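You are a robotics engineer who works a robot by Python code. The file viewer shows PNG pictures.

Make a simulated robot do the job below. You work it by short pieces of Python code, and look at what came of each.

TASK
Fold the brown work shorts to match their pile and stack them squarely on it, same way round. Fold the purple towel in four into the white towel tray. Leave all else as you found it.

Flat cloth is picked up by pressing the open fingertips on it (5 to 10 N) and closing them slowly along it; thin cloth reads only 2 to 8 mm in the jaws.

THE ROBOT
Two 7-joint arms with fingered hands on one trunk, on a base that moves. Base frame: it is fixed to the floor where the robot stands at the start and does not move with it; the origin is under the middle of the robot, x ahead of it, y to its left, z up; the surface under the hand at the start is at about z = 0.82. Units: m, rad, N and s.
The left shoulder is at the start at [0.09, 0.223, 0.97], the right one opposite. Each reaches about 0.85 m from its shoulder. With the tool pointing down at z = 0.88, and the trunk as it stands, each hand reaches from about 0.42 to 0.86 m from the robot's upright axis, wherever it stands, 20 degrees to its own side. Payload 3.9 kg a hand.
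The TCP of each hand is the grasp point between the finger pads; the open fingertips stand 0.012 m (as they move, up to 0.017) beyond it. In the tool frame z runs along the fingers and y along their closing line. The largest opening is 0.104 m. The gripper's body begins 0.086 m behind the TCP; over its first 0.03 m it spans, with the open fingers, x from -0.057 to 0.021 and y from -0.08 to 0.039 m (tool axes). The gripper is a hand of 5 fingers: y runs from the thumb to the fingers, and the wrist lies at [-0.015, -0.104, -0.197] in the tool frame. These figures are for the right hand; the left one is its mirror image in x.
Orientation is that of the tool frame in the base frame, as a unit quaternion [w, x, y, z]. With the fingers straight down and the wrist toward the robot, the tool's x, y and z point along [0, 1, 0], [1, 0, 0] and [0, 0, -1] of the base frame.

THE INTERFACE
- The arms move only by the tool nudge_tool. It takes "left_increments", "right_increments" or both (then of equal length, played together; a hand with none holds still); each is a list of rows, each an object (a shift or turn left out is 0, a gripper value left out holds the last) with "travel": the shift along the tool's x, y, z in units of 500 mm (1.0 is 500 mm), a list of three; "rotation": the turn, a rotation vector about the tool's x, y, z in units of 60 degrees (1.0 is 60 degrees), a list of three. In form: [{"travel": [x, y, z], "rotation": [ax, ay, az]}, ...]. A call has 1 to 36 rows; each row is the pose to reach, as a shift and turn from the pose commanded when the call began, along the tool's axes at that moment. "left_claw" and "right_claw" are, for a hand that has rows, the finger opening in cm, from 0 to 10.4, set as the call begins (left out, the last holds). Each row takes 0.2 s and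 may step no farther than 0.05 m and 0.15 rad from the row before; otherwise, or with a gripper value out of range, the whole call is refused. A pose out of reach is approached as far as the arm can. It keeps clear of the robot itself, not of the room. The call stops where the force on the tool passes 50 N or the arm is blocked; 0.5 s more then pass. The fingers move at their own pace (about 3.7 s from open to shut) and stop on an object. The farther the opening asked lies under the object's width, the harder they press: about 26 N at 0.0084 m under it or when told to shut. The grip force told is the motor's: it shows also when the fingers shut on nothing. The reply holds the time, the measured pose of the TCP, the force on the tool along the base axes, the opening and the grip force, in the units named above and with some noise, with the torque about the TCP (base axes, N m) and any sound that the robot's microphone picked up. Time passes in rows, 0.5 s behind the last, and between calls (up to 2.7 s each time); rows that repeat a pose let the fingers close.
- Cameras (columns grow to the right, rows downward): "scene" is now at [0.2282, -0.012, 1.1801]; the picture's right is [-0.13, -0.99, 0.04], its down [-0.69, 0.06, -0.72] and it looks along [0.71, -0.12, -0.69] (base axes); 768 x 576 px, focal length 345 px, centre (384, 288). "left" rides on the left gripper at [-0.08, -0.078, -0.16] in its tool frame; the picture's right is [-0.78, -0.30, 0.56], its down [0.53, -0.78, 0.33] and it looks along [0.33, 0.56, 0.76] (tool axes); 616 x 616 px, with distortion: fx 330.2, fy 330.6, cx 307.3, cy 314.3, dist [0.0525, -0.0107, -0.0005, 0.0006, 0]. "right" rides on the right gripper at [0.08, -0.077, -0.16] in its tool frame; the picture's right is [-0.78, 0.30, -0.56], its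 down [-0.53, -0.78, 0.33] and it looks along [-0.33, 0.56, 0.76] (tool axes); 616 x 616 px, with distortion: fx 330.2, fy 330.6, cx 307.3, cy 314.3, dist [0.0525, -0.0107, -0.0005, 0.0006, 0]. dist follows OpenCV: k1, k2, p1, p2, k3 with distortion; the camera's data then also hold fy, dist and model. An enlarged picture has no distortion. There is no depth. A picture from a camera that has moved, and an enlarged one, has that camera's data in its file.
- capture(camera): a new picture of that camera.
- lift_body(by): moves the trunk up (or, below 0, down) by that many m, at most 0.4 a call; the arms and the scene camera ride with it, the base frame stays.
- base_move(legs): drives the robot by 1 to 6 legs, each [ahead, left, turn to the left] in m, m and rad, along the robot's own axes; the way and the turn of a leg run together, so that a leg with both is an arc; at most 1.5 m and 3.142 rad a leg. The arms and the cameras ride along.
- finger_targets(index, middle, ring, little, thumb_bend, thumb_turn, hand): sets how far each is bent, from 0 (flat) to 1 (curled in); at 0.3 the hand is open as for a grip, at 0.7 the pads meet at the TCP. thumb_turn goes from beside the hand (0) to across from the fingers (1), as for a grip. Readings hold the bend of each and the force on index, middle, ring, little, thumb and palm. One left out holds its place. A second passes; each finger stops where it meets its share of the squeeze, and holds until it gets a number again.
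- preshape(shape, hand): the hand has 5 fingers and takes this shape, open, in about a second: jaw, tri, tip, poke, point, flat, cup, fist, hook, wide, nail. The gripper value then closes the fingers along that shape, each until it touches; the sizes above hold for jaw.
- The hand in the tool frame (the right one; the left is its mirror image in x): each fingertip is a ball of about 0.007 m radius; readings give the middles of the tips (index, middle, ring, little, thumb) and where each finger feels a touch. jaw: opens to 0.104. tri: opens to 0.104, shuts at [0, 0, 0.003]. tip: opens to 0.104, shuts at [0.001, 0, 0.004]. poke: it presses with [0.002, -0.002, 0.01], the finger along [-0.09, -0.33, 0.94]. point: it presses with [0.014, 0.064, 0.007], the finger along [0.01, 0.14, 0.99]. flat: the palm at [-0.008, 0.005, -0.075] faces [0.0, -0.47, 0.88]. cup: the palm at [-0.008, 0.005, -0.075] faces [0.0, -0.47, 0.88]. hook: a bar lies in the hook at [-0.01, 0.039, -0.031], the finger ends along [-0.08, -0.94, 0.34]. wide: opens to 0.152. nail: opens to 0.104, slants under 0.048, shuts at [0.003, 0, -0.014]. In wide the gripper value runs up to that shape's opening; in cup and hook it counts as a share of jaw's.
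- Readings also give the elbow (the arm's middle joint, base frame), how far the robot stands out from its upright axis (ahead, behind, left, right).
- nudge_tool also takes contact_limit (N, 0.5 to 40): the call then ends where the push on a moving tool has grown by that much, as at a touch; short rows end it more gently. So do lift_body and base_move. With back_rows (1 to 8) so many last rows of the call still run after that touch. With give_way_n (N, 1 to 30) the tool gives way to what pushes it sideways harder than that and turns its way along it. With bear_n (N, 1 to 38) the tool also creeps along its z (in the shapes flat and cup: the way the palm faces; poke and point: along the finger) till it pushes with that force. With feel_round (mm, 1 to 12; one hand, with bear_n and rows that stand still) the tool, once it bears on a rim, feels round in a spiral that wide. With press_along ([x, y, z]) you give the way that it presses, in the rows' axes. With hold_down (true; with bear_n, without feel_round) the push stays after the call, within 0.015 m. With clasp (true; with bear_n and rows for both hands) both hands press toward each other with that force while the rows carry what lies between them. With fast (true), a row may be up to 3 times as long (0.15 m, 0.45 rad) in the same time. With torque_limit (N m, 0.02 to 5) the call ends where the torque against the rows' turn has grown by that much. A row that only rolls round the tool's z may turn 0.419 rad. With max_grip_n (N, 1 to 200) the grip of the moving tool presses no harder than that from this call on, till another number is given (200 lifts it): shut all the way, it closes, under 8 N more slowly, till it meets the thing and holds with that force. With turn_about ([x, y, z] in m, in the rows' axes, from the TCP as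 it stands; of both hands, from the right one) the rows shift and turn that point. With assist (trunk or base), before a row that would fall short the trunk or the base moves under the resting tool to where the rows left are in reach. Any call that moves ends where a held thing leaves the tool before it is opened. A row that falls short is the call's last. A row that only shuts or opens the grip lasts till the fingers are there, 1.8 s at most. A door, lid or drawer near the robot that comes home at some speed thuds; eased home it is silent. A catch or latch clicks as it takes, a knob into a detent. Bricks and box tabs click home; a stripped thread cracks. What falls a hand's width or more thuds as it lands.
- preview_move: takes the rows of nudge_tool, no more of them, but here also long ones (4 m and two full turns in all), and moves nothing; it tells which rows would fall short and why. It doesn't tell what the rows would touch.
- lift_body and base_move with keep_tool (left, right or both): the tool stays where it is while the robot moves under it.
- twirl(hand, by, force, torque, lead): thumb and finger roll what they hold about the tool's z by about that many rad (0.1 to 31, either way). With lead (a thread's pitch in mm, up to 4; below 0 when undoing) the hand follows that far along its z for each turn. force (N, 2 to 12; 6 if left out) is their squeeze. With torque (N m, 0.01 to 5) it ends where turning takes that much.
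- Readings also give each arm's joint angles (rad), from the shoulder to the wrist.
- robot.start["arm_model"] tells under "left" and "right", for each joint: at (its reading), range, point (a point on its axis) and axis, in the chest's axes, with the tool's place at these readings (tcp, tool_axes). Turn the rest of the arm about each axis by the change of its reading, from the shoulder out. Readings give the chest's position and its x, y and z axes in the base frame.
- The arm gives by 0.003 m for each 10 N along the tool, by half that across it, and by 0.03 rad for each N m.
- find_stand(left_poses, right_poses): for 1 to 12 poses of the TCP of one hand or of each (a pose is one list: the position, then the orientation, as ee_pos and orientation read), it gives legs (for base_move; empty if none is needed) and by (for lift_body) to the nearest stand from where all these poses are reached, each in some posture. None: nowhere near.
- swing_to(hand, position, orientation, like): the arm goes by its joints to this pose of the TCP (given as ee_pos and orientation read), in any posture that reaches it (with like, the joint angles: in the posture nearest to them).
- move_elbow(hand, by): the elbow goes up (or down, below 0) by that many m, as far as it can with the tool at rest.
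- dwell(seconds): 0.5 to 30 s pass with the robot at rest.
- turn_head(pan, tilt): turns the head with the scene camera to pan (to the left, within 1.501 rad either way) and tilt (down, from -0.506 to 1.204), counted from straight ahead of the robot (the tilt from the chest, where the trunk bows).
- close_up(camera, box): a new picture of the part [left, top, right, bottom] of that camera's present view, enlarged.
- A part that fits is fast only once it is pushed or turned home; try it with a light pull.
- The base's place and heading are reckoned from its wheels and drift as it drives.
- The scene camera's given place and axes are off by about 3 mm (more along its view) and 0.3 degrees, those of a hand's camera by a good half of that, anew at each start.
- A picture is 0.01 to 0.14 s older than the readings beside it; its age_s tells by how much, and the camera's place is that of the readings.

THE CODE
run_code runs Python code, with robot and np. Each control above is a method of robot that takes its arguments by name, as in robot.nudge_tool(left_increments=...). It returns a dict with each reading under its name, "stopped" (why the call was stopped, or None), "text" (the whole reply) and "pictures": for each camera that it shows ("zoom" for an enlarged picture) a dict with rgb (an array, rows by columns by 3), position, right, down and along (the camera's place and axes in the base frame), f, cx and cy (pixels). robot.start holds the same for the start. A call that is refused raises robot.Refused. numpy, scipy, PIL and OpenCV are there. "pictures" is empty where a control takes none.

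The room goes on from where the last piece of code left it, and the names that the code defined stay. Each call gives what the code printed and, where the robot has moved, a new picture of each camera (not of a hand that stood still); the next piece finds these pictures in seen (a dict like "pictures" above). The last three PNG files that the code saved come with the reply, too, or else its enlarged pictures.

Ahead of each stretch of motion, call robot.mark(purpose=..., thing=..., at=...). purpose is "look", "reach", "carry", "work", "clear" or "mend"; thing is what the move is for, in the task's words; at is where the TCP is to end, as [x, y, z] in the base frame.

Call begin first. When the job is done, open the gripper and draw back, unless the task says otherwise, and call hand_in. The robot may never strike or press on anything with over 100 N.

Request:
begin()

```text
The code runs in /workdir/runs/start0.
t: 0.0
left_ee_pos: [0.4182, 0.2491, 0.9807]
left_orientation: [0.0, 0.707, 0.707, -0.001]
left_force: [0.0, 0.0, 0.0]
left_wrist_torque: [0.0, 0.0, 0.0]
left_opening: 0.1036
left_gripper_force: 0.0
left_shape: jaw
left_bend: [0.3, 0.3, 0.3, 0.3, 0.3, 0.97]
left_finger forces: [0.0, 0.1, 0.0, 0.0, 0.0, 0.1]
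left_fingertips: [[-0.0062, 0.058, 0.0027], [0.0109, 0.059, 0.0039], [0.0283, 0.0602, -0.0002], [0.0435, 0.0573, -0.0194], [-0.0007, -0.0583, 0.0019]]
left_joint angles: [2.4, 1.176, -1.326, 2.255, 1.635, -1.71, 1.079]
left_elbow: [0.211, 0.518, 1.049]
right_ee_pos: [0.5497, -0.232, 1.04]
right_orientation: [-0.001, 0.707, 0.707, -0.001]
right_force: [0.0, 0.0, 0.0]
right_wrist_torque: [0.0, 0.0, 0.0]
right_opening: 0.1036
right_gripper_force: 0.2
right_shape: jaw
right_bend: [0.3, 0.3, 0.3, 0.3, 0.3, 0.97]
right_finger forces: [0.1, 0.1, 0.0, 0.1, 0.1, 0.0]
right_fingertips: [[0.0067, 0.0585, 0.0029], [-0.0111, 0.0597, 0.0038], [-0.0281, 0.0586, 0.0004], [-0.0429, 0.0575, -0.0185], [0.0002, -0.0589, 0.0023]]
right_joint angles: [2.307, 0.848, -1.295, 1.709, -1.681, 1.716, -2.306]
right_elbow: [0.2959, -0.456, 1.076]
trunk travel left (down, up): [-0.107, 0.284]
robot x, y, heading: [0.0012, -0.0012, -0.002]
stands out: [0.63, 0.44, 0.59, 0.53]
chest position: [0.0539, 0.0002, 0.9809]
chest axes: [[0.9588, -0.0001, -0.284], [0.0, 1.0, -0.0002], [0.284, 0.0002, 0.9588]]
head pan, tilt: [-0.134, 0.482]
at 0 s; pictures: scene, right, left
```

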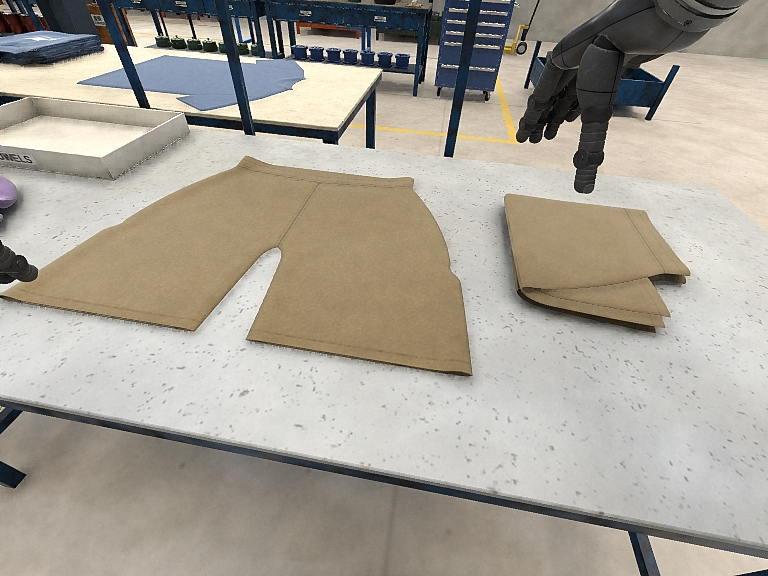

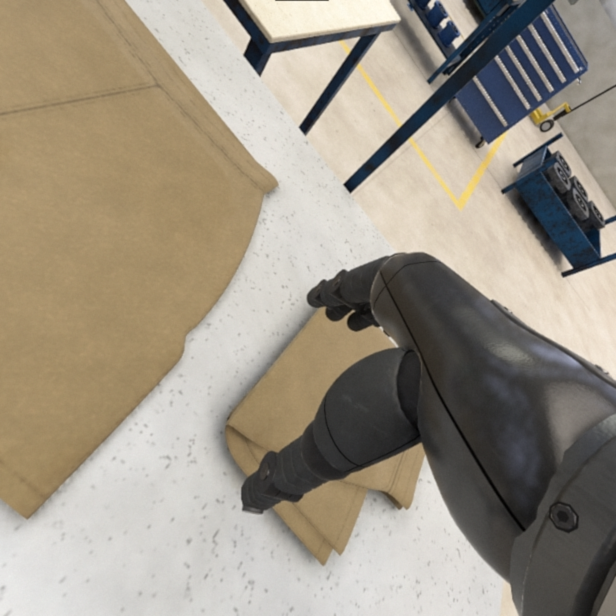

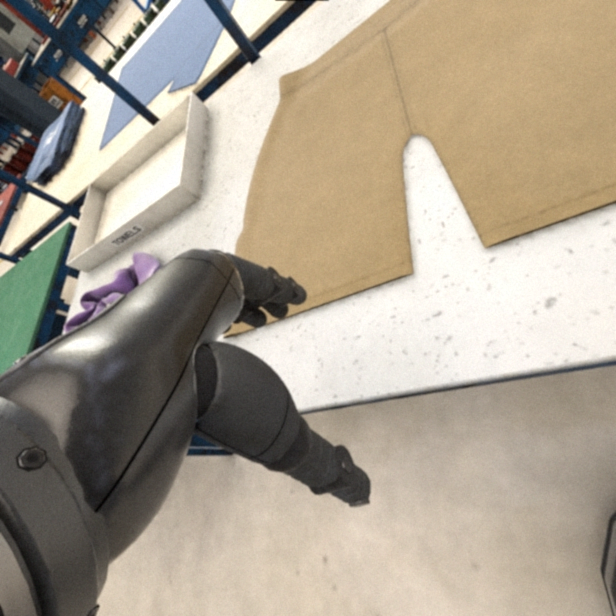

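```python
print(robot.start.keys())
for k,v in robot.start.items():
    if k not in('pictures','text'): print(k,v)
for c,p in robot.start['pictures'].items():
    print(c,{k:v for k,v in p.items() if k!='rgb'})
r=robot.close_up(camera='scene',box=[480,170,720,350])
print({k:v for k,v in r['pictures']['zoom'].items() if k!='rgb'})
print([m for m in dir(robot) if not m.startswith('_')])
```

```text
dict_keys(['stopped', 'text', 't', 'left_ee_pos', 'left_orientation', 'left_force', 'left_wrist_torque', 'left_opening', 'left_gripper_force', 'left_shape', 'left_bend', 'left_finger forces', 'left_fingertips', 'left_joint angles', 'left_elbow', 'right_ee_pos', 'right_orientation', 'right_force', 'right_wrist_torque', 'right_opening', 'right_gripper_force', 'right_shape', 'right_bend', 'right_finger forces', 'right_fingertips', 'right_joint angles', 'right_elbow', 'trunk travel left (down, up)', 'robot x, y, heading', 'stands out', 'chest position', 'chest axes', 'head pan, tilt', 'pictures', 'arm_model'])
stopped None
t 0.0
left_ee_pos [0.4182, 0.2491, 0.9807]
left_orientation [0.0, 0.707, 0.707, -0.001]
left_force [0.0, 0.0, 0.0]
left_wrist_torque [0.0, 0.0, 0.0]
left_opening 0.1036
left_gripper_force 0.0
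left_shape jaw
left_bend [0.3, 0.3, 0.3, 0.3, 0.3, 0.97]
left_finger forces [0.0, 0.1, 0.0, 0.0, 0.0, 0.1]
left_fingertips [[-0.0062, 0.058, 0.0027], [0.0109, 0.059, 0.0039], [0.0283, 0.0602, -0.0002], [0.0435, 0.0573, -0.0194], [-0.0007, -0.0583, 0.0019]]
left_joint angles [2.4, 1.176, -1.326, 2.255, 1.635, -1.71, 1.079]
left_elbow [0.211, 0.518, 1.049]
right_ee_pos [0.5497, -0.232, 1.04]
right_orientation [-0.001, 0.707, 0.707, -0.001]
right_force [0.0, 0.0, 0.0]
right_wrist_torque [0.0, 0.0, 0.0]
right_opening 0.1036
right_gripper_force 0.2
right_shape jaw
right_bend [0.3, 0.3, 0.3, 0.3, 0.3, 0.97]
right_finger forces [0.1, 0.1, 0.0, 0.1, 0.1, 0.0]
right_fingertips [[0.0067, 0.0585, 0.0029], [-0.0111, 0.0597, 0.0038], [-0.0281, 0.0586, 0.0004], [-0.0429, 0.0575, -0.0185], [0.0002, -0.0589, 0.0023]]
right_joint angles [2.307, 0.848, -1.295, 1.709, -1.681, 1.716, -2.306]
right_elbow [0.2959, -0.456, 1.076]
trunk travel left (down, up) [-0.107, 0.284]
robot x, y, heading [0.0012, -0.0012, -0.002]
stands out [0.63, 0.44, 0.59, 0.53]
chest position [0.0539, 0.0002, 0.9809]
chest axes [[0.9588, -0.0001, -0.284], [0.0, 1.0, -0.0002], [0.284, 0.0002, 0.9588]]
head pan, tilt [-0.134, 0.482]
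arm_model {'left': {'at': [2.40035, 1.17705, -1.32715, 2.25497, 1.63468, -1.71025, 1.07879], 'range': [[-1.15192, 2.96706], [-0.40143, 2.56563], [-2.56563, 2.56563], [0.03491, 2.51327], [-2.86234, 2.86234], [-2.00713, 2.00713], [-3.00197, 3.00197]], 'point': [[0.0377, 0.1533, 0.0002], [0.0377, 0.2228, 0.0002], [0.0631, 0.3136, 0.0281], [0.1309, 0.5179, 0.1097], [0.1564, 0.4431, 0.169], [0.1906, 0.2637, 0.2636], [0.2348, 0.2637, 0.2309]], 'axis': [[0.0001, -1.0, -0.0002], [-0.7391, -0.0002, 0.6736], [-0.2584, -0.9234, -0.2838], [0.8674, -0.0924, -0.489], [-0.1663, 0.8723, -0.4598], [-0.5235, -0.4733, -0.7085], [-0.8044, 0.0004, 0.5941]], 'slides': [False, False, False, False, False, False, False], 'tcp': [0.3469, 0.2486, 0.1043], 'tool_axes': [[-0.0003, 1.0, -0.0011], [0.9586, 0.0006, 0.2849], [0.2849, -0.001, -0.9586]]}, 'right': {'at': [2.30767, 0.84823, -1.29451, 1.70903, -1.68058, 1.71548, -2.30575], 'range': [[-1.15192, 2.96706], [-0.40143, 2.56563], [-2.56563, 2.56563], [0.03491, 2.51327], [-2.86234, 2.86234], [-2.00713, 2.00713], [-3.00197, 3.00197]], 'point': [[0.0378, -0.1538, 0.0001], [0.0378, -0.2233, 0.0001], [0.0858, -0.297, 0.0439], [0.2049, -0.4563, 0.1598], [0.2425, -0.3985, 0.2305], [0.2999, -0.2477, 0.358], [0.3441, -0.2476, 0.3252]], 'axis': [[0.0001, -1.0, -0.0002], [0.6736, 0.0002, -0.7391], [0.4888, -0.7502, 0.4453], [-0.7993, -0.1806, 0.5732], [0.2789, 0.7334, 0.62], [-0.4416, 0.6712, -0.5954], [0.8037, 0.0009, -0.5951]], 'slides': [False, False, False, False, False, False, False], 'tcp': [0.456, -0.2324, 0.1985], 'tool_axes': [[-0.0002, 1.0, 0.0013], [0.9589, -0.0002, 0.2837], [0.2837, 0.0013, -0.9589]]}}
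scene {'position': array([ 0.2282, -0.012 ,  1.1801]), 'right': array([-0.1285, -0.991 ,  0.0383]), 'down': array([-0.6921,  0.062 , -0.7191]), 'along': array([ 0.7103, -0.119 , -0.6938]), 'f': 345.2, 'cx': 384.0, 'cy': 288.0, 'age_s': 0.021}
right {'position': array([ 0.4724, -0.152 ,  1.2   ]), 'right': array([ 0.297 , -0.7762,  0.5562]), 'down': array([-0.7781, -0.5344, -0.3303]), 'along': array([ 0.5536, -0.3347, -0.7626]), 'f': 330.2, 'cx': 307.3, 'cy': 314.3, 'fy': 330.6, 'dist': array([ 0.0525, -0.0107, -0.0005,  0.0006,  0.    ]), 'model': 'radial', 'age_s': 0.02}
left {'position': array([0.3409, 0.1696, 1.1412]), 'right': array([-0.2968, -0.7777, -0.5542]), 'down': array([-0.7774,  0.5339, -0.3327]), 'along': array([ 0.5546,  0.332 , -0.763 ]), 'f': 330.2, 'cx': 307.3, 'cy': 314.3, 'fy': 330.6, 'dist': array([ 0.0525, -0.0107, -0.0005,  0.0006,  0.    ]), 'model': 'radial', 'age_s': 0.034}
{'position': array([ 0.2282, -0.012 ,  1.1801]), 'right': array([-0.1285, -0.991 ,  0.0383]), 'down': array([-0.6921,  0.062 , -0.7191]), 'along': array([ 0.7103, -0.119 , -0.6938]), 'f': 1104.8, 'cx': -307.2, 'cy': 377.6, 'age_s': 0.021}
['Refused', 'start']
at 0 s; pictures: 002_zoom.png
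```

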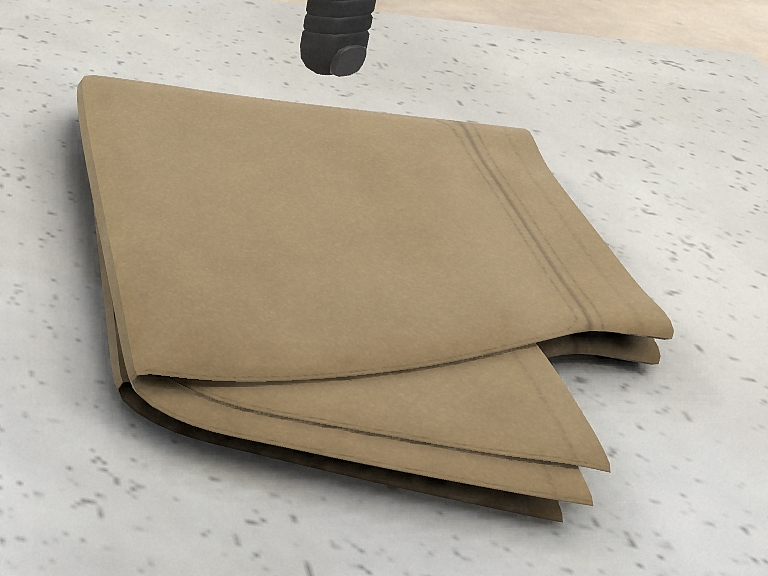

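```python
import cv2
from PIL import Image
from scipy.spatial.transform import Rotation as Rot
def proj(p,P):
    P=np.asarray(P,float); d=P-p['position']
    z=d@p['along']; x=d@p['right']/z; y=d@p['down']/z
    if p.get('dist') is not None:
        k1,k2,p1,p2,k3=p['dist']; r2=x*x+y*y; s=1+k1*r2+k2*r2**2+k3*r2**3
        x,y=x*s+2*p1*x*y+p2*(r2+2*x*x), y*s+p1*(r2+2*y*y)+2*p2*x*y
        bad=(r2>3.0)
    else: bad=np.zeros_like(z,bool)
    u=p['cx']+p['f']*x; v=p['cy']+p.get('fy',p['f'])*y
    u=np.where((z<=0)|bad,-1e4,u)
    return np.stack([u,v],-1)
def ray(p,u,v):
    if p.get('dist') is not None:
        K=np.array([[p['f'],0,p['cx']],[0,p.get('fy',p['f']),p['cy']],[0,0,1]])
        x,y=cv2.undistortPoints(np.array([[[u,v]]],float),K,np.array(p['dist']))[0,0]
    else: x=(u-p['cx'])/p['f']; y=(v-p['cy'])/p['f']
    d=p['along']+x*p['right']+y*p['down']; return d/np.linalg.norm(d)
def onz(p,u,v,z=0.82):
    d=ray(p,u,v); return p['position']+d*(z-p['position'][2])/d[2]
def tri(obs):
    A=np.zeros((3,3));b=np.zeros(3)
    for p,u,v in obs:
        d=ray(p,u,v);M=np.eye(3)-np.outer(d,d);A+=M;b+=M@p['position']
    X=np.linalg.solve(A,b)
    return X,[np.round(proj(p,X)-[u,v],1) for p,u,v in obs]
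def top(p,x0,x1,y0,y1,z=0.82,s=1000,name=None,grid=0.05):
    xs=x1-np.arange(int((x1-x0)*s))/s; ys=y1-np.arange(int((y1-y0)*s))/s
    X,Y=np.meshgrid(xs,ys,indexing='ij')
    uv=proj(p,np.stack([X,Y,np.full_like(X,z)],-1)).astype(np.float32)
    im=cv2.remap(np.ascontiguousarray(p['rgb']),uv[...,0],uv[...,1],cv2.INTER_CUBIC)
    if grid:
        ov=im.copy()
        for x in np.arange(np.ceil(x0/grid)*grid,x1,grid):
            r=int(round((x1-x)*s)); cv2.line(ov,(0,r),(im.shape[1],r),(0,0,255),1)
        for y in np.arange(np.ceil(y0/grid)*grid,y1,grid):
            c=int(round((y1-y)*s)); cv2.line(ov,(c,0),(c,im.shape[0]),(0,0,255),1)
        im=cv2.addWeighted(ov,0.25,im,0.75,0)
        for x in np.arange(np.ceil(x0/grid)*grid,x1,grid):
            r=int(round((x1-x)*s)); cv2.putText(im,'%.2f'%x,(0,r-2),0,0.4,(255,0,0),1)
        for y in np.arange(np.ceil(y0/grid)*grid,y1,grid):
            c=int(round((y1-y)*s)); cv2.putText(im,'%.2f'%y,(c-15,12),0,0.35,(255,0,0),1)
    if name: Image.fromarray(im).save(name)
    return im
S0=robot.start['pictures']
top(S0['scene'],0.25,1.15,-0.7,0.8,name='a.png',s=900)
top(S0['right'],0.25,1.15,-0.7,0.5,name='b.png',s=900)
top(S0['left'],0.25,1.25,-0.2,1.2,name='c.png',s=900)
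print(tri([(S0['scene'],413,178),(S0['right'],277,184)]))
print(tri([(S0['scene'],472,375),(S0['right'],28,518)]))
print(tri([(S0['scene'],246,339),(S0['left'],486,246)]))
print(tri([(S0['scene'],195,331),(S0['left'],413,274)]))
print(tri([(S0['scene'],246,156),(S0['left'],281,77)]))
print(tri([(S0['scene'],320,182),(S0['left'],385,30),(S0['right'],157,85)]))
```

```text
(array([ 0.92095597, -0.18053711,  0.83167985]), [array([0.6, 0.4]), array([-0.3, -1. ])])
(array([ 0.4331149 , -0.15716391,  0.82757342]), [array([0.1, 0. ]), array([-0.1, -0.1])])
(array([0.51330641, 0.11061637, 0.83006966]), [array([ 0.5, -1.3]), array([0.4, 1.7])])
(array([0.53339559, 0.17688074, 0.82767785]), [array([ 0.3, -0.6]), array([0.2, 0.7])])
(array([1.00902823, 0.18072257, 0.85067825]), [array([-0. , -0.4]), array([0.3, 0.4])])
(array([0.91953127, 0.0219397 , 0.82884319]), [array([-0.2,  0.3]), array([ 0.2, -0.5]), array([ 0.2, -0.2])])
at 0 s; pictures: a.png, b.png, c.png
```

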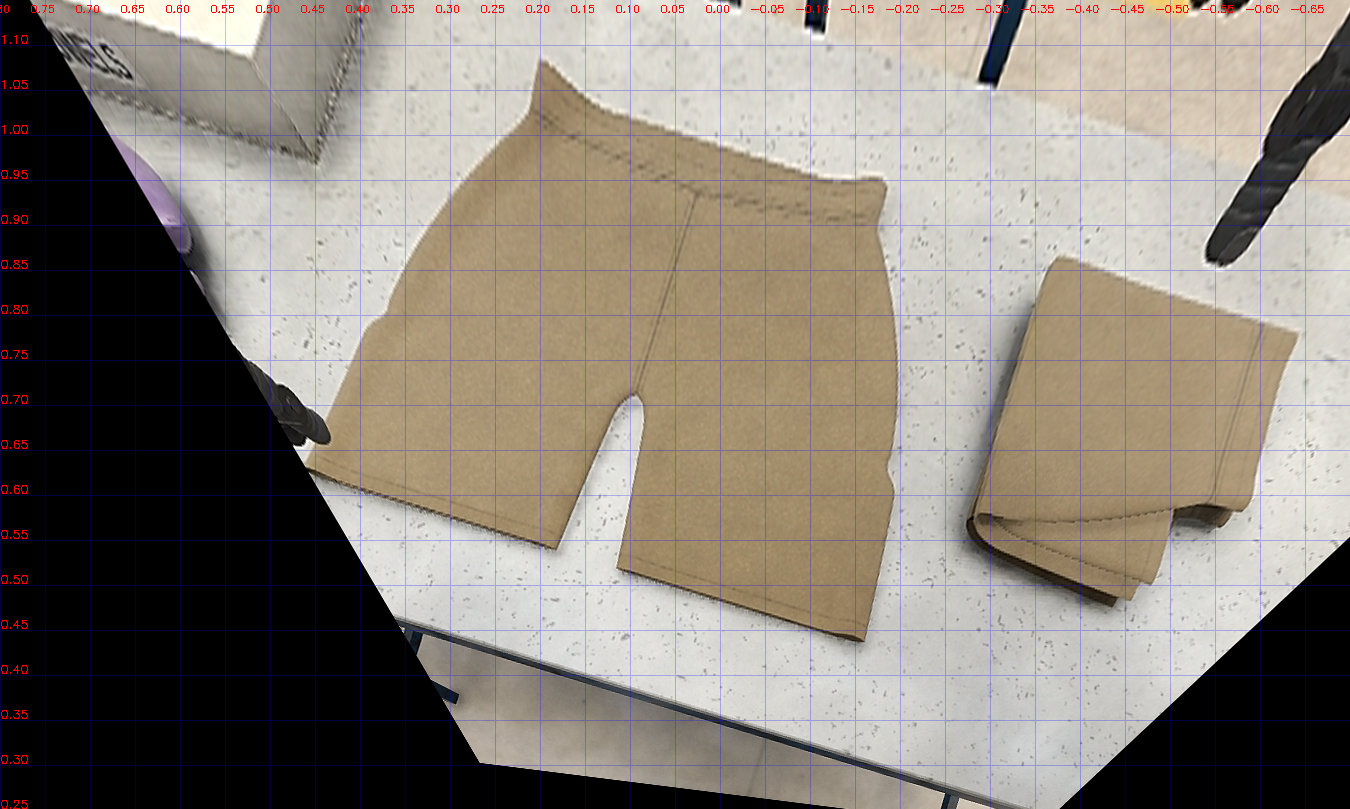

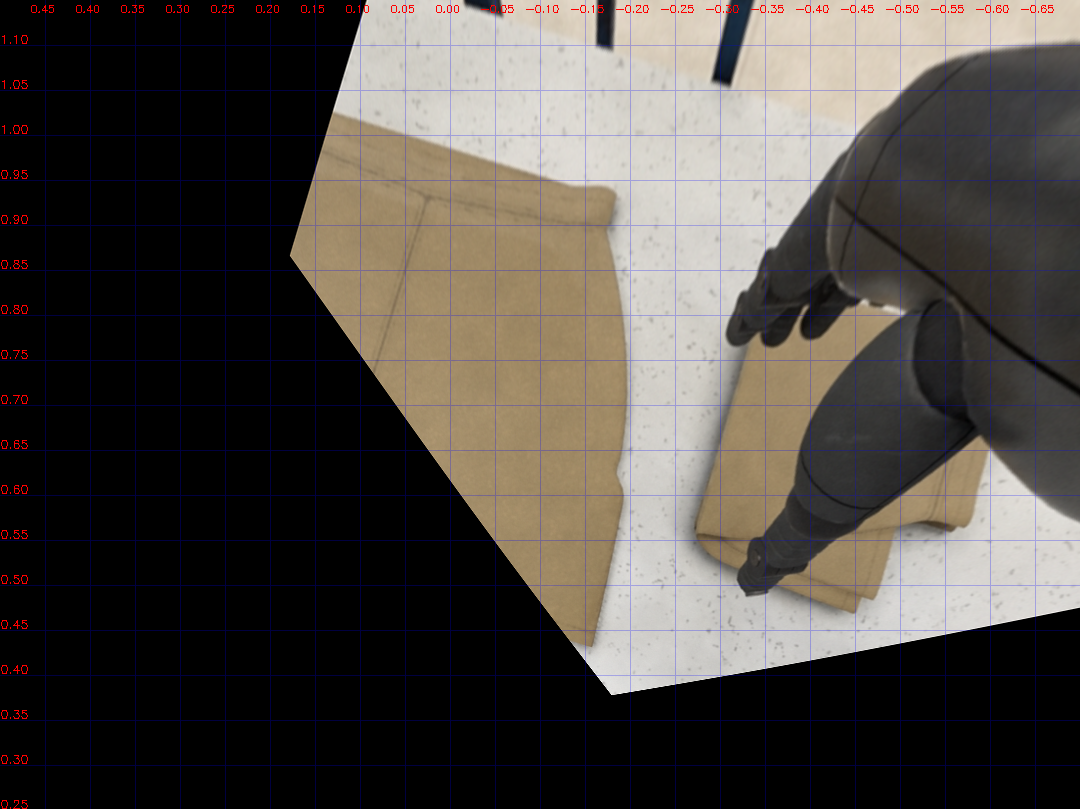

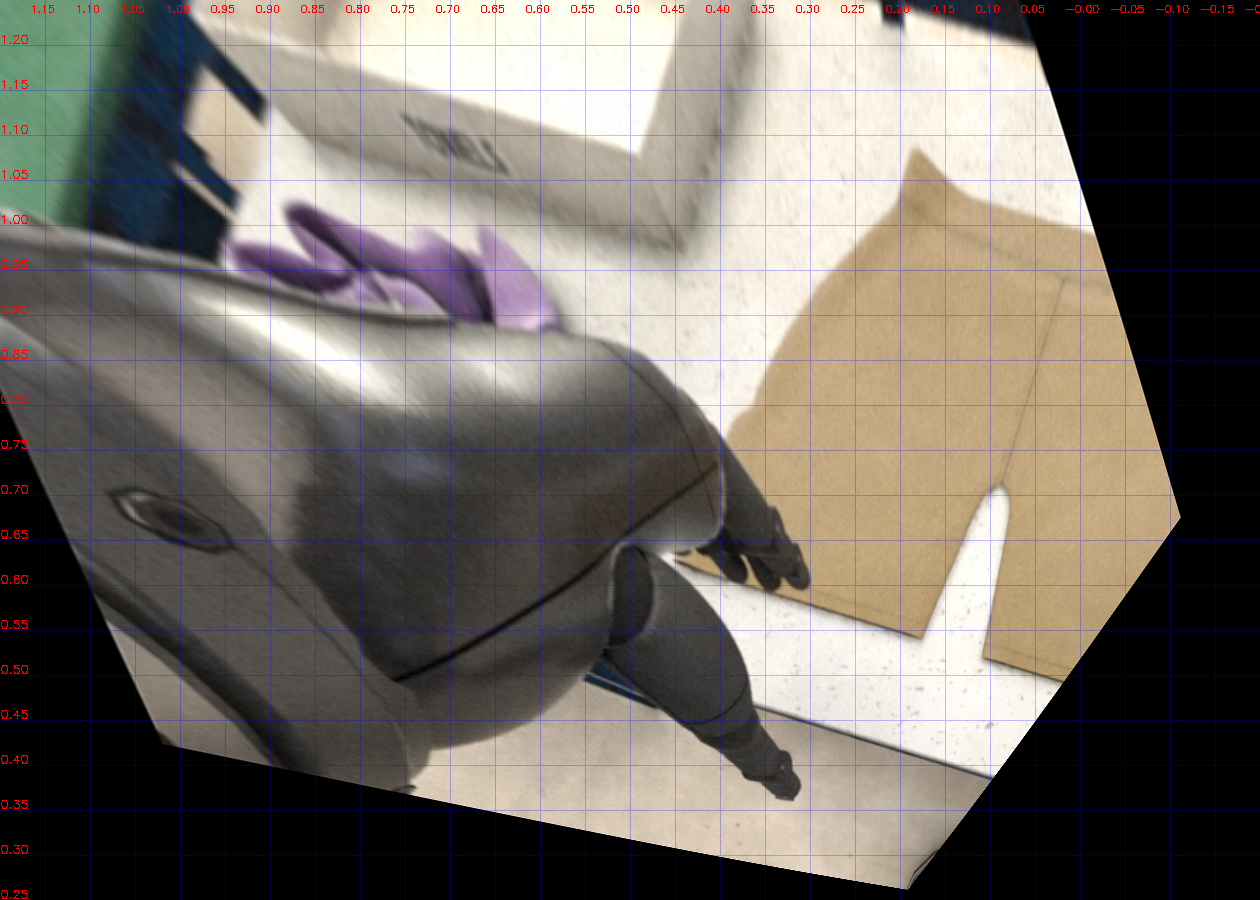

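```python
Z={}
Z['waist']=robot.close_up(camera='scene',box=[220,120,440,285])['pictures']['zoom']
Z['pile1']=robot.close_up(camera='scene',box=[590,250,710,340])['pictures']['zoom']
Z['pile2']=robot.close_up(camera='right',box=[200,380,440,600])['pictures']['zoom']
```

```text
at 0 s; pictures: 003_zoom.png, 004_zoom.png, 005_zoom.png
```

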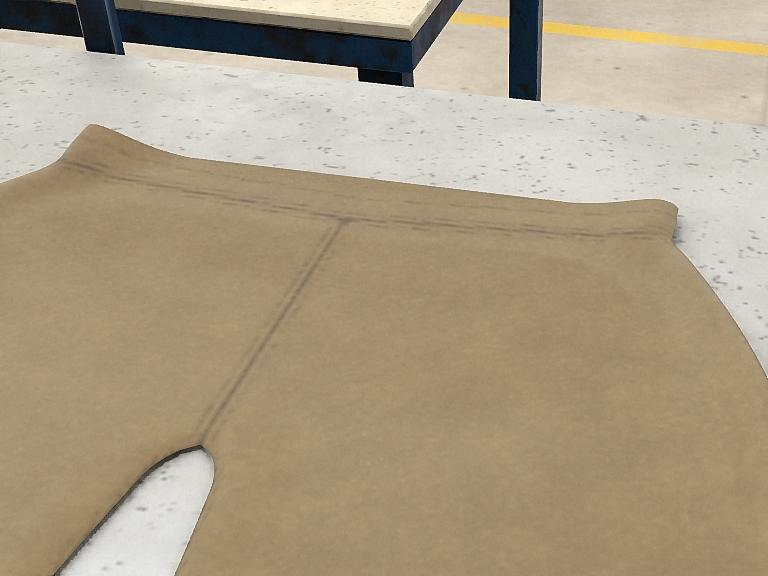

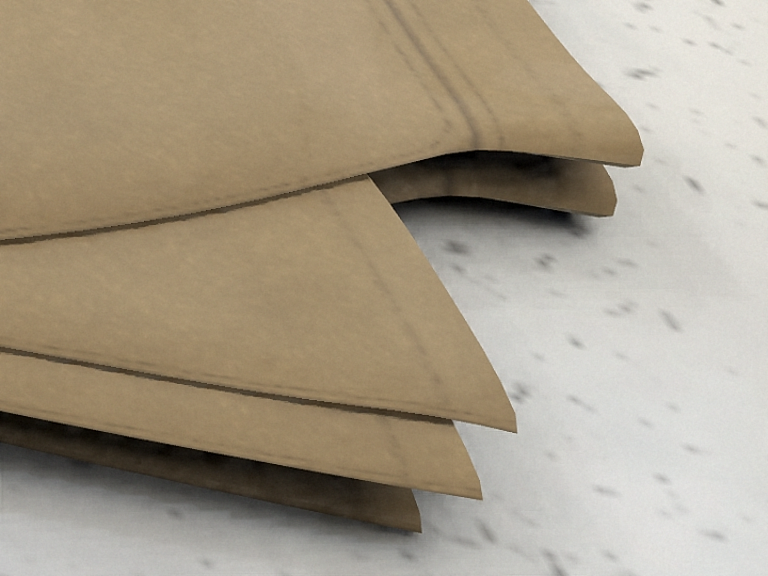

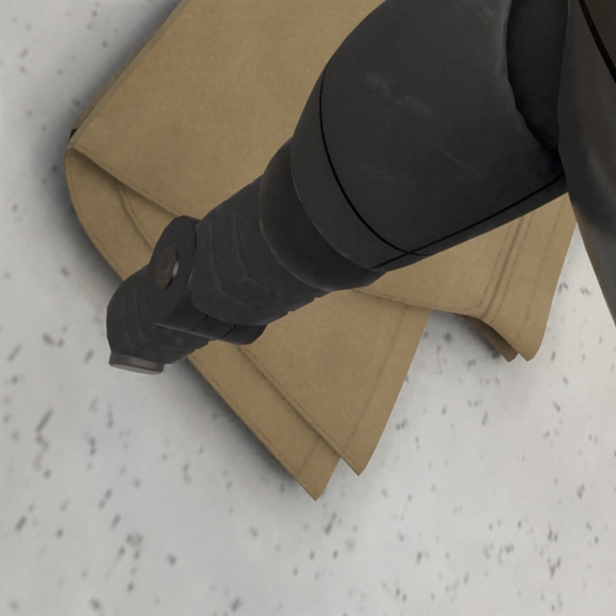

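```python
Z['hem']=robot.close_up(camera='scene',box=[160,280,300,385])['pictures']['zoom']
Z['hem2']=robot.close_up(camera='scene',box=[380,300,500,390])['pictures']['zoom']
Z['pile']=robot.close_up(camera='scene',box=[480,170,720,350])['pictures']['zoom']
Z['pileR']=robot.close_up(camera='right',box=[200,280,480,590])['pictures']['zoom']
robot.mark(purpose='look',thing='purple towel and towel tray',at=[0.418,0.249,0.981])
r=robot.turn_head(pan=0.65,tilt=0.42)
print(r['text'])
```

```text
t: 1.5
left_ee_pos: [0.4183, 0.2495, 0.9806]
left_orientation: [0.0, 0.707, 0.707, -0.001]
left_force: [0.0, 0.1, 0.0]
left_wrist_torque: [-0.02, 0.0, -0.01]
left_opening: 0.1036
left_gripper_force: 0.1
left_shape: jaw
left_bend: [0.3, 0.3, 0.3, 0.3, 0.3, 0.97]
left_finger forces: [0.1, 0.0, 0.0, 0.1, 0.0, 0.0]
left_fingertips: [[-0.0062, 0.058, 0.0027], [0.0109, 0.059, 0.0039], [0.0283, 0.0602, -0.0002], [0.0435, 0.0573, -0.0194], [-0.0007, -0.0583, 0.0019]]
left_joint angles: [2.4, 1.178, -1.326, 2.253, 1.635, -1.71, 1.077]
left_elbow: [0.21, 0.518, 1.049]
right_ee_pos: [0.5499, -0.2316, 1.0399]
right_orientation: [-0.001, 0.707, 0.707, -0.001]
right_force: [0.0, 0.0, 0.0]
right_wrist_torque: [0.0, 0.0, 0.0]
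right_opening: 0.1036
right_gripper_force: 0.1
right_shape: jaw
right_bend: [0.3, 0.3, 0.3, 0.3, 0.3, 0.97]
right_finger forces: [0.0, 0.0, 0.0, 0.0, 0.1, 0.0]
right_fingertips: [[0.0067, 0.0585, 0.0029], [-0.0111, 0.0597, 0.0038], [-0.0281, 0.0586, 0.0004], [-0.0429, 0.0575, -0.0185], [0.0002, -0.0589, 0.0023]]
right_joint angles: [2.307, 0.846, -1.295, 1.709, -1.681, 1.716, -2.306]
right_elbow: [0.2959, -0.456, 1.076]
trunk travel left (down, up): [-0.107, 0.284]
robot x, y, heading: [0.0012, -0.0012, -0.002]
stands out: [0.63, 0.44, 0.59, 0.53]
chest position: [0.0539, 0.0003, 0.9809]
chest axes: [[0.9588, -0.0001, -0.284], [0.0, 1.0, -0.0003], [0.284, 0.0003, 0.9588]]
head pan, tilt: [0.649, 0.422]
at 2 s; pictures: scene, 007_zoom.png, 008_zoom.png, 009_zoom.png
```

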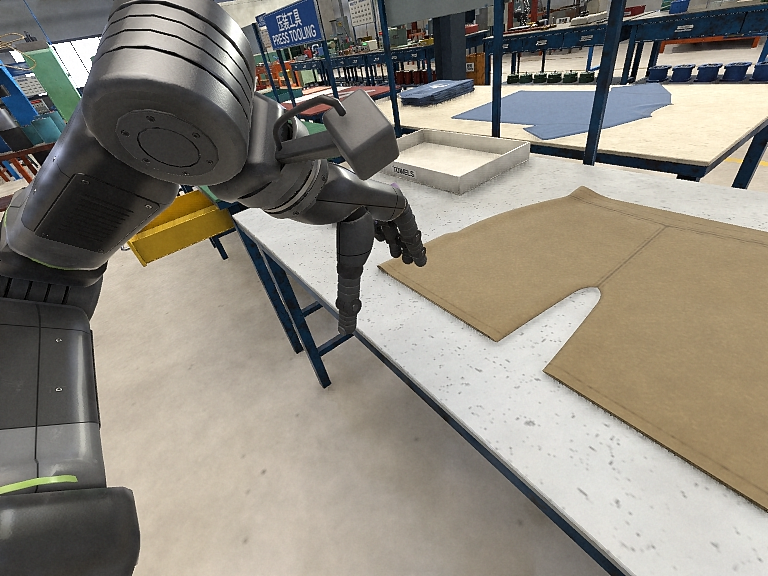

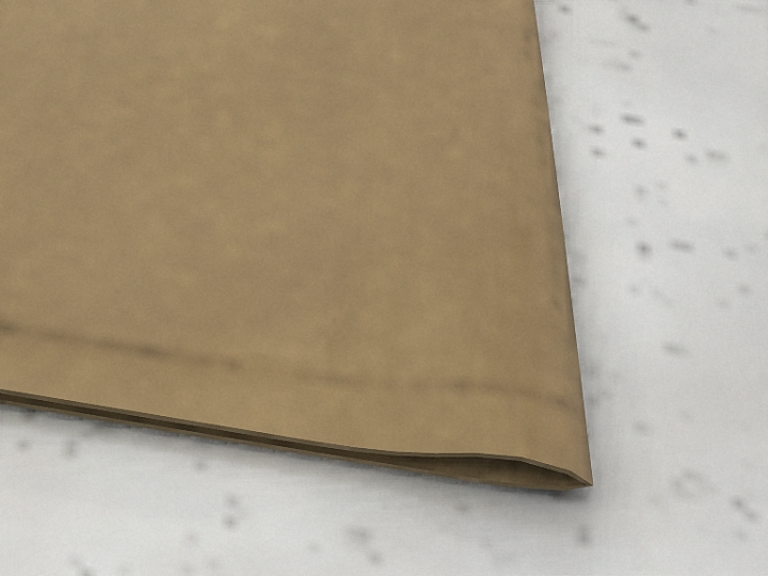

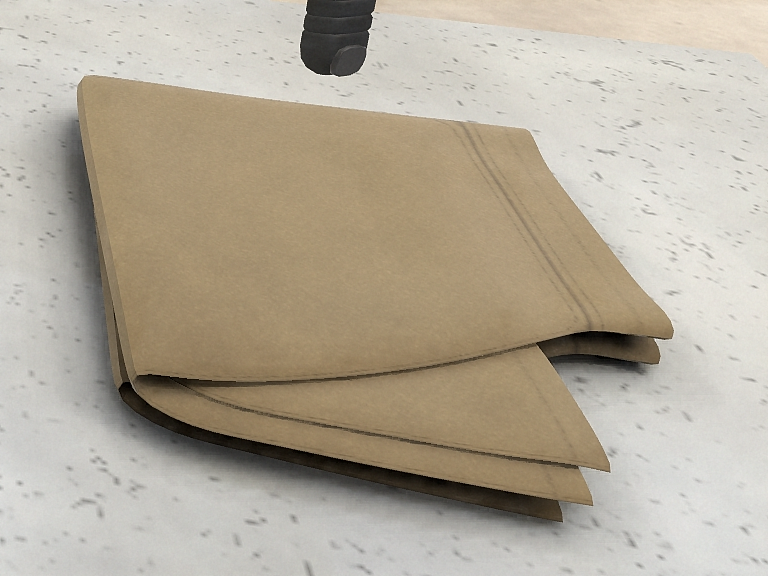

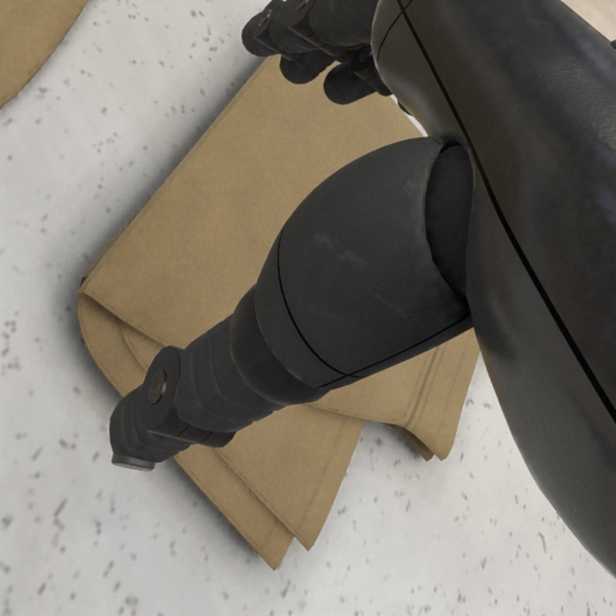

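```python
S1=seen['scene']
# table front edge
e=[onz(S0['scene'],*q,z=0.822) for q in [(0,396),(768,549)]]
print(e); d=e[0]-e[1]; ang=np.arctan2(d[1],d[0])-np.pi/2; print(np.degrees(ang))
TH=ang
U=np.array([np.cos(TH),np.sin(TH),0]);V=np.array([-np.sin(TH),np.cos(TH),0]);W=np.array([0,0,1.])
def T(P): P=np.asarray(P,float); return np.stack([P@U,P@V,P@W],-1)
def B(q): q=np.asarray(q,float); return q[...,0:1]*U+q[...,1:2]*V+q[...,2:3]*W
np.set_printoptions(precision=4,suppress=True,linewidth=150)
print('edge',T(e[0]),T(e[1]))
a,b=Z['pile'],Z['pileR']
for n,p1,p2 in [('waist near top',(673,337),(444,460)),('waist near low',(659,362),(429,461)),('hem top',(610,471),(308,549)),('hem2',(593,504),(276,570)),('fold near',(135,376),(81,291))]:
    X,res=tri([(a,*p1),(b,*p2)]);print(n,T(X),res)
for n,q in [('fold far',(86,75)),('waist far',(527,129))]:
    for z in(0.84,0.85,0.86): print(n,T(onz(a,*q,z=z)))
for z in (0.82,0.825,0.83): print('hem3',T(onz(a,562,521,z=z)))
def topT(p,u0,u1,v0,v1,z=0.825,s=1000,name=None,grid=0.05):
    xs=u1-np.arange(int((u1-u0)*s))/s; ys=v1-np.arange(int((v1-v0)*s))/s
    X,Y=np.meshgrid(xs,ys,indexing='ij')
    uv=proj(p,B(np.stack([X,Y,np.full_like(X,z)],-1))).astype(np.float32)
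    im=cv2.remap(np.ascontiguousarray(p['rgb']),uv[...,0],uv[...,1],cv2.INTER_CUBIC)
    if grid:
        ov=im.copy()
        gx=np.arange(np.ceil(u0/grid)*grid,u1,grid); gy=np.arange(np.ceil(v0/grid)*grid,v1,grid)
        for x in gx:
            r=int(round((u1-x)*s)); cv2.line(ov,(0,r),(im.shape[1],r),(0,0,255),1)
        for y in gy:
            c=int(round((v1-y)*s)); cv2.line(ov,(c,0),(c,im.shape[0]),(0,0,255),1)
        im=cv2.addWeighted(ov,0.25,im,0.75,0)
        for x in gx:
            r=int(round((u1-x)*s)); cv2.putText(im,'%.2f'%x,(0,r-2),0,0.4,(255,0,0),1)
        for y in gy:
            c=int(round((v1-y)*s)); cv2.putText(im,'%.2f'%y,(c-15,12),0,0.35,(255,0,0),1)
    if name: Image.fromarray(im).save(name)
    return im
topT(S0['scene'],0.3,1.15,-0.5,0.8,z=0.828,name='a.png')
topT(S1,0.25,1.2,0.1,1.4,z=0.822,name='b.png');
```

```text
[array([0.46536469, 0.361521  , 0.822     ]), array([ 0.24140784, -0.36399082,  0.822     ])]
-17.154832902690018
edge [0.338  0.4827 0.822 ] [ 0.338  -0.2766  0.822 ]
waist near top [ 0.696  -0.3577  0.8428] [array([ 3.7, -0.7]), array([-1.7, -1.5])]
waist near low [ 0.6957 -0.3608  0.8271] [array([ 3.9, -0.7]), array([-1.8, -1.6])]
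hem top [ 0.5952 -0.2886  0.8415] [array([ 1.4, -0.2]), array([-0.6, -0.6])]
hem2 [ 0.5765 -0.2766  0.8389] [array([ 2.6, -0.3]), array([-1.1, -1.3])]
fold near [ 0.6057 -0.0907  0.8476] [array([ 0.5, -0. ]), array([-0.2, -0.3])]
fold far [ 0.8975 -0.0955  0.84  ]
fold far [ 0.8776 -0.091   0.85  ]
fold far [ 0.8577 -0.0866  0.86  ]
waist far [ 0.8941 -0.3601  0.84  ]
waist far [ 0.8743 -0.3478  0.85  ]
waist far [ 0.8545 -0.3356  0.86  ]
hem3 [ 0.5826 -0.2761  0.82  ]
hem3 [ 0.5776 -0.2715  0.825 ]
hem3 [ 0.5726 -0.2669  0.83  ]
at 2 s; pictures: a.png, b.png
```

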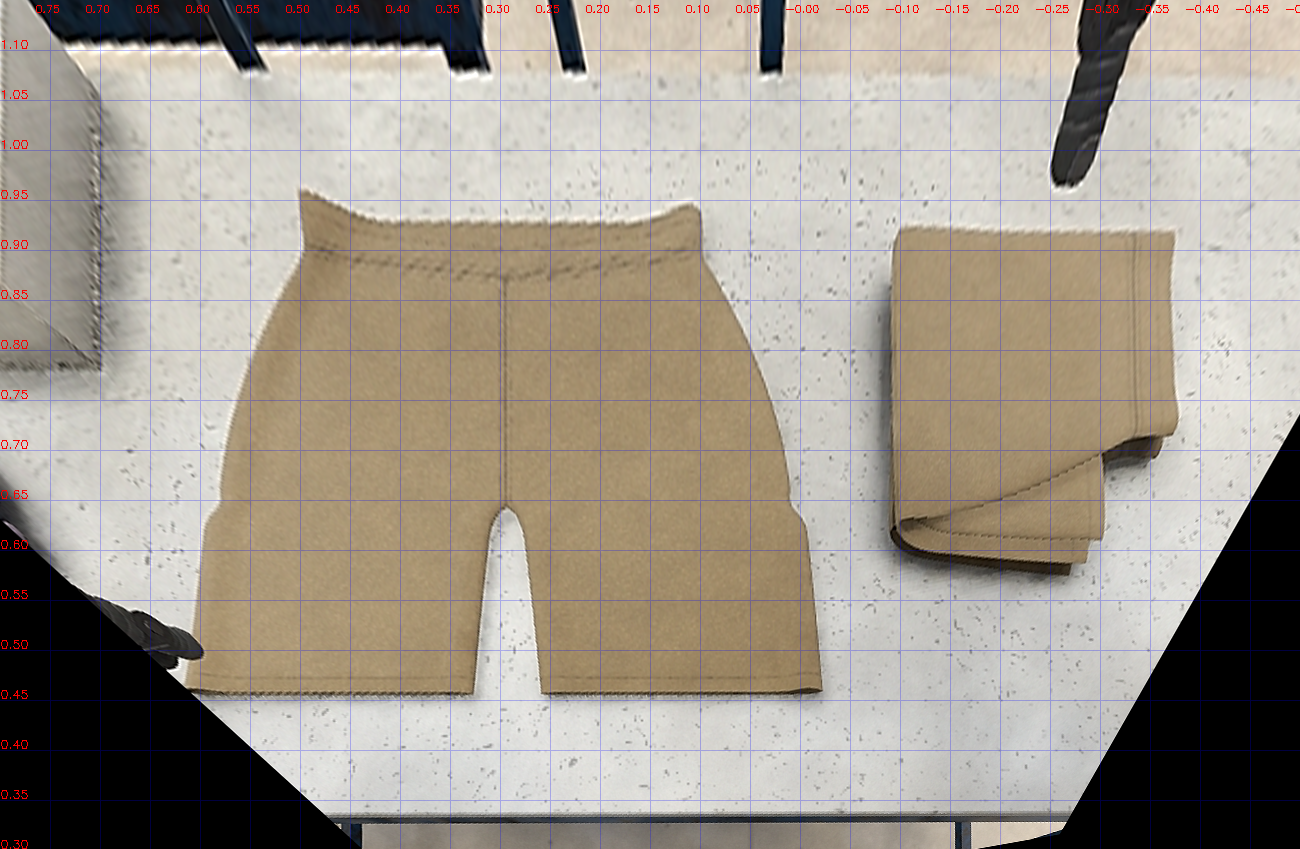

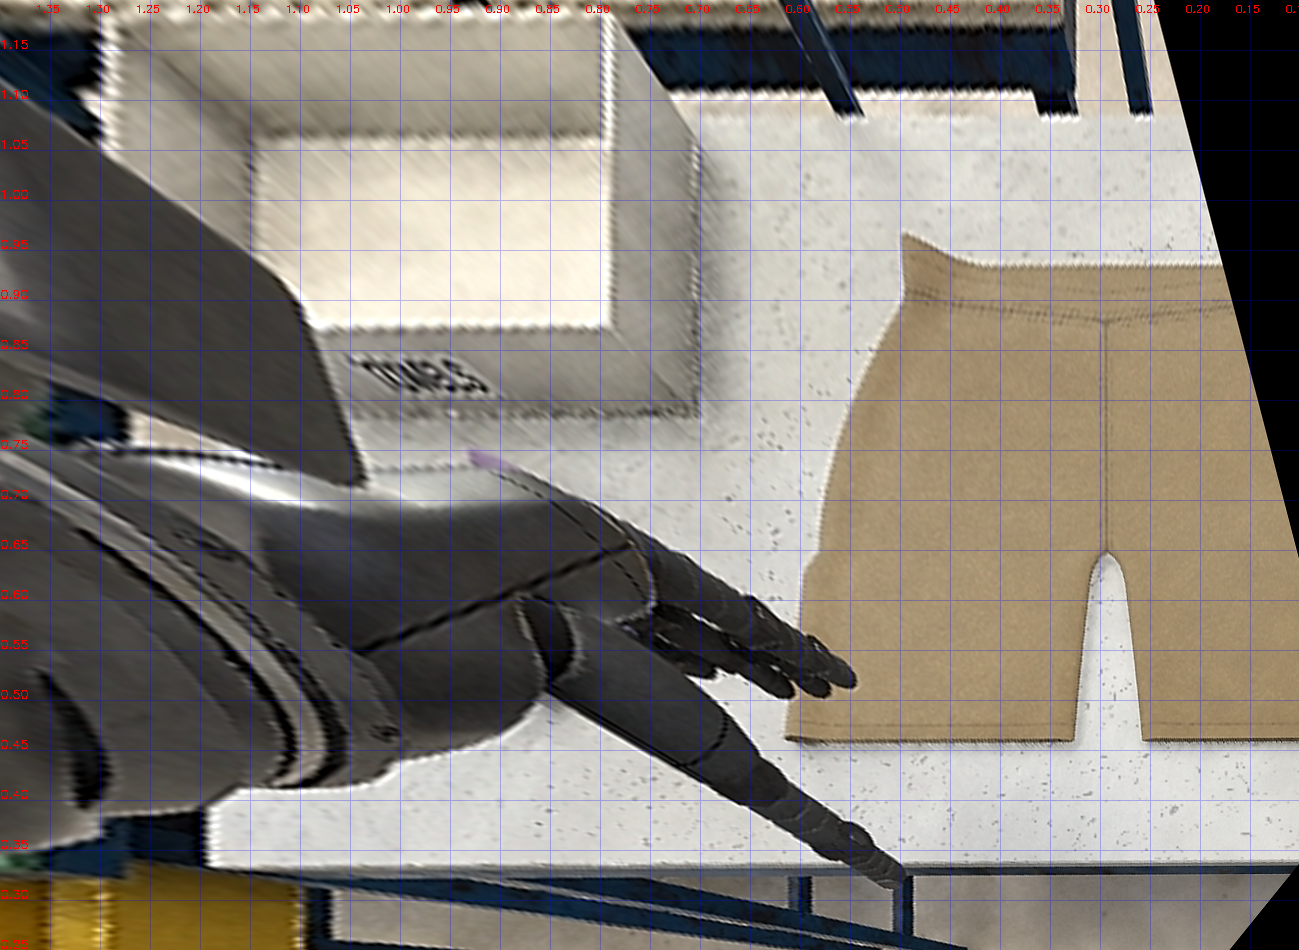

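```python
from scipy.optimize import least_squares
AM=robot.start['arm_model']
def fk(h,q,pts=False):
    m=AM[h]; R=np.eye(3); t=np.zeros(3); P=[]
    for i in range(7):
        a=np.array(m['axis'][i]); a=a/np.linalg.norm(a); p=np.array(m['point'][i])
        P.append(R@p+t)
        Ri=Rot.from_rotvec(a*(q[i]-m['at'][i])).as_matrix()
        t=R@(p-Ri@p)+t; R=R@Ri
    pos=R@np.array(m['tcp'])+t; Rt=R@np.array(m['tool_axes']).T
    return (pos,Rt,np.array(P)) if pts else (pos,Rt)
CH0=(np.array(robot.start['chest position']),np.array(robot.start['chest axes']).T)
def Rz(a): return Rot.from_euler('z',a).as_matrix()
R0=np.array([[0,1,0],[1,0,0],[0,0,-1.]]).T
def ik(h,pos,R,q0=None,ch=None,reg=0.003):
    ch=ch or CH0
    pc=ch[1].T@(np.asarray(pos)-ch[0]); Rc=ch[1].T@R
    rg=np.array(AM[h]['range']); q0=np.array(AM[h]['at']) if q0 is None else np.array(q0)
    q0=np.clip(q0,rg[:,0]+0.031,rg[:,1]-0.031)
    def f(q):
        p,Rt=fk(h,q); return np.r_[p-pc,0.3*Rot.from_matrix(Rt@Rc.T).as_rotvec(),reg*(q-q0)]
    s=least_squares(f,q0,bounds=(rg[:,0]+0.03,rg[:,1]-0.03),max_nfev=60)
    e=f(s.x); _,_,P=fk(h,s.x,True)
    return s.x,np.linalg.norm(e[:3]),np.linalg.norm(e[3:6])/0.3,P@ch[1].T+ch[0]
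for h in('left','right'):
    p,R,P=fk(h,AM[h]['at'],True); print(h,CH0[1]@p+CH0[0]); print(P@CH0[1].T+CH0[0])
# reach map, left hand
for yaw in (45,0,-30,-60,-90,-120):
    print('yaw',yaw)
    for x in (0.9,0.85,0.8,0.75,0.6,0.45,0.4,0.35):
        row=[]
        for y in (0.5,0.35,0.2,0.1,0,-0.1,-0.2,-0.3):
            q,e,er,P=ik('left',[x,y,0.83],Rz(np.radians(yaw))@R0); row.append('%3d'%(1000*e+300*er))
        print(x,' '.join(row))
```

```text
left [0.4161 0.2488 0.9823]
[[0.0901 0.1535 0.9704]
 [0.0901 0.223  0.9703]
 [0.1224 0.3138 0.9899]
 [0.2106 0.5181 1.0488]
 [0.2519 0.4433 1.0984]
 [0.3115 0.2639 1.1795]
 [0.3446 0.2639 1.1356]]
right [ 0.5475 -0.2322  1.0418]
[[ 0.0902 -0.1536  0.9703]
 [ 0.0902 -0.2231  0.9703]
 [ 0.1486 -0.2968  0.9987]
 [ 0.2957 -0.4561  1.076 ]
 [ 0.3519 -0.3983  1.1331]
 [ 0.4431 -0.2475  1.239 ]
 [ 0.4762 -0.2474  1.195 ]]
yaw 45
0.9 146 113 115 136 170 218 282 358
0.85  91  56  58  81 118 170 239 320
0.8  36   1   3  26  66 123 198 285
0.75   0   0   0   0  15  80 161 253
0.6   0   0   0   0   0   0  78 184
0.45   0   0   0   0   0   0  52 164
0.4   0   1   0   0   0   0  58 169
0.35   0  53  43   0   0   0  72 180
yaw 0
0.9 153 103  87  97 122 161 216 286
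0.85 101  47  30  40  67 109 168 244
0.8  49   0   0   0  13  58 124 205
0.75   1   0   0   0   0   9  82 170
0.6   0   0   0   0   0   0   0  94
0.45   0   0   0   0   0   0   0  77
0.4   0   0  33   4   0   0   0  86
0.35   0  27  86  50   0   0   0 101
yaw -30
0.9 196 139 112 114 131 163 208 270
0.85 145  84  56  57  75 109 158 225
0.8  95  30   1   2  20  56 109 182
0.75  47   0   0   0   0   4  62 142
0.6   0   0   0   0   0   0   0  49
0.45   0   0   0   0   0   0   0  19
0.4   0   0   5   1   0   0   0  26
0.35   0   0  58  54   0   0   0  41
yaw -60
0.9 255 194 163 160 171 197 236 288
0.85 205 141 107 103 115 142 184 240
0.8 156  87  51  47  60  88 132 194
0.75 107  35   1   0   5  35  82 150
0.6   0   0   0   0   0   0   0  39
0.45   0   0   0   0   0   0   0   0
0.4   0   0   0   0   0   0   0   0
0.35   0   0   3  15   0   0   0   0
yaw -90
0.9 314 255 224 219 229 251 287 334
0.85 264 202 168 163 173 197 234 285
0.8 214 148 112 107 118 143 182 237
0.75 165  95  57  51  63  90 131 191
0.6  22   0   0   0   0   0   0  68
0.45   0   0   0   0   0   0   0   0
0.4   0   0   0   0   0   0   0   0
0.35   0   0   0   0   0   0   0   0
yaw -120
0.9 360 307 280 278 289 312 347 393
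0.85 308 252 224 222 233 258 295 343
0.8 257 198 168 166 178 204 243 295
0.75 207 144 112 110 123 151 192 249
0.6  62   1   0   0   0   1  47 122
0.45   0   0   0   0   0   0   0  29
0.4   0   0   0   0   0   0   0  11
0.35   1   0   0   0   0   0   0   1
at 2 s; pictures: none, as the robot has not moved
```

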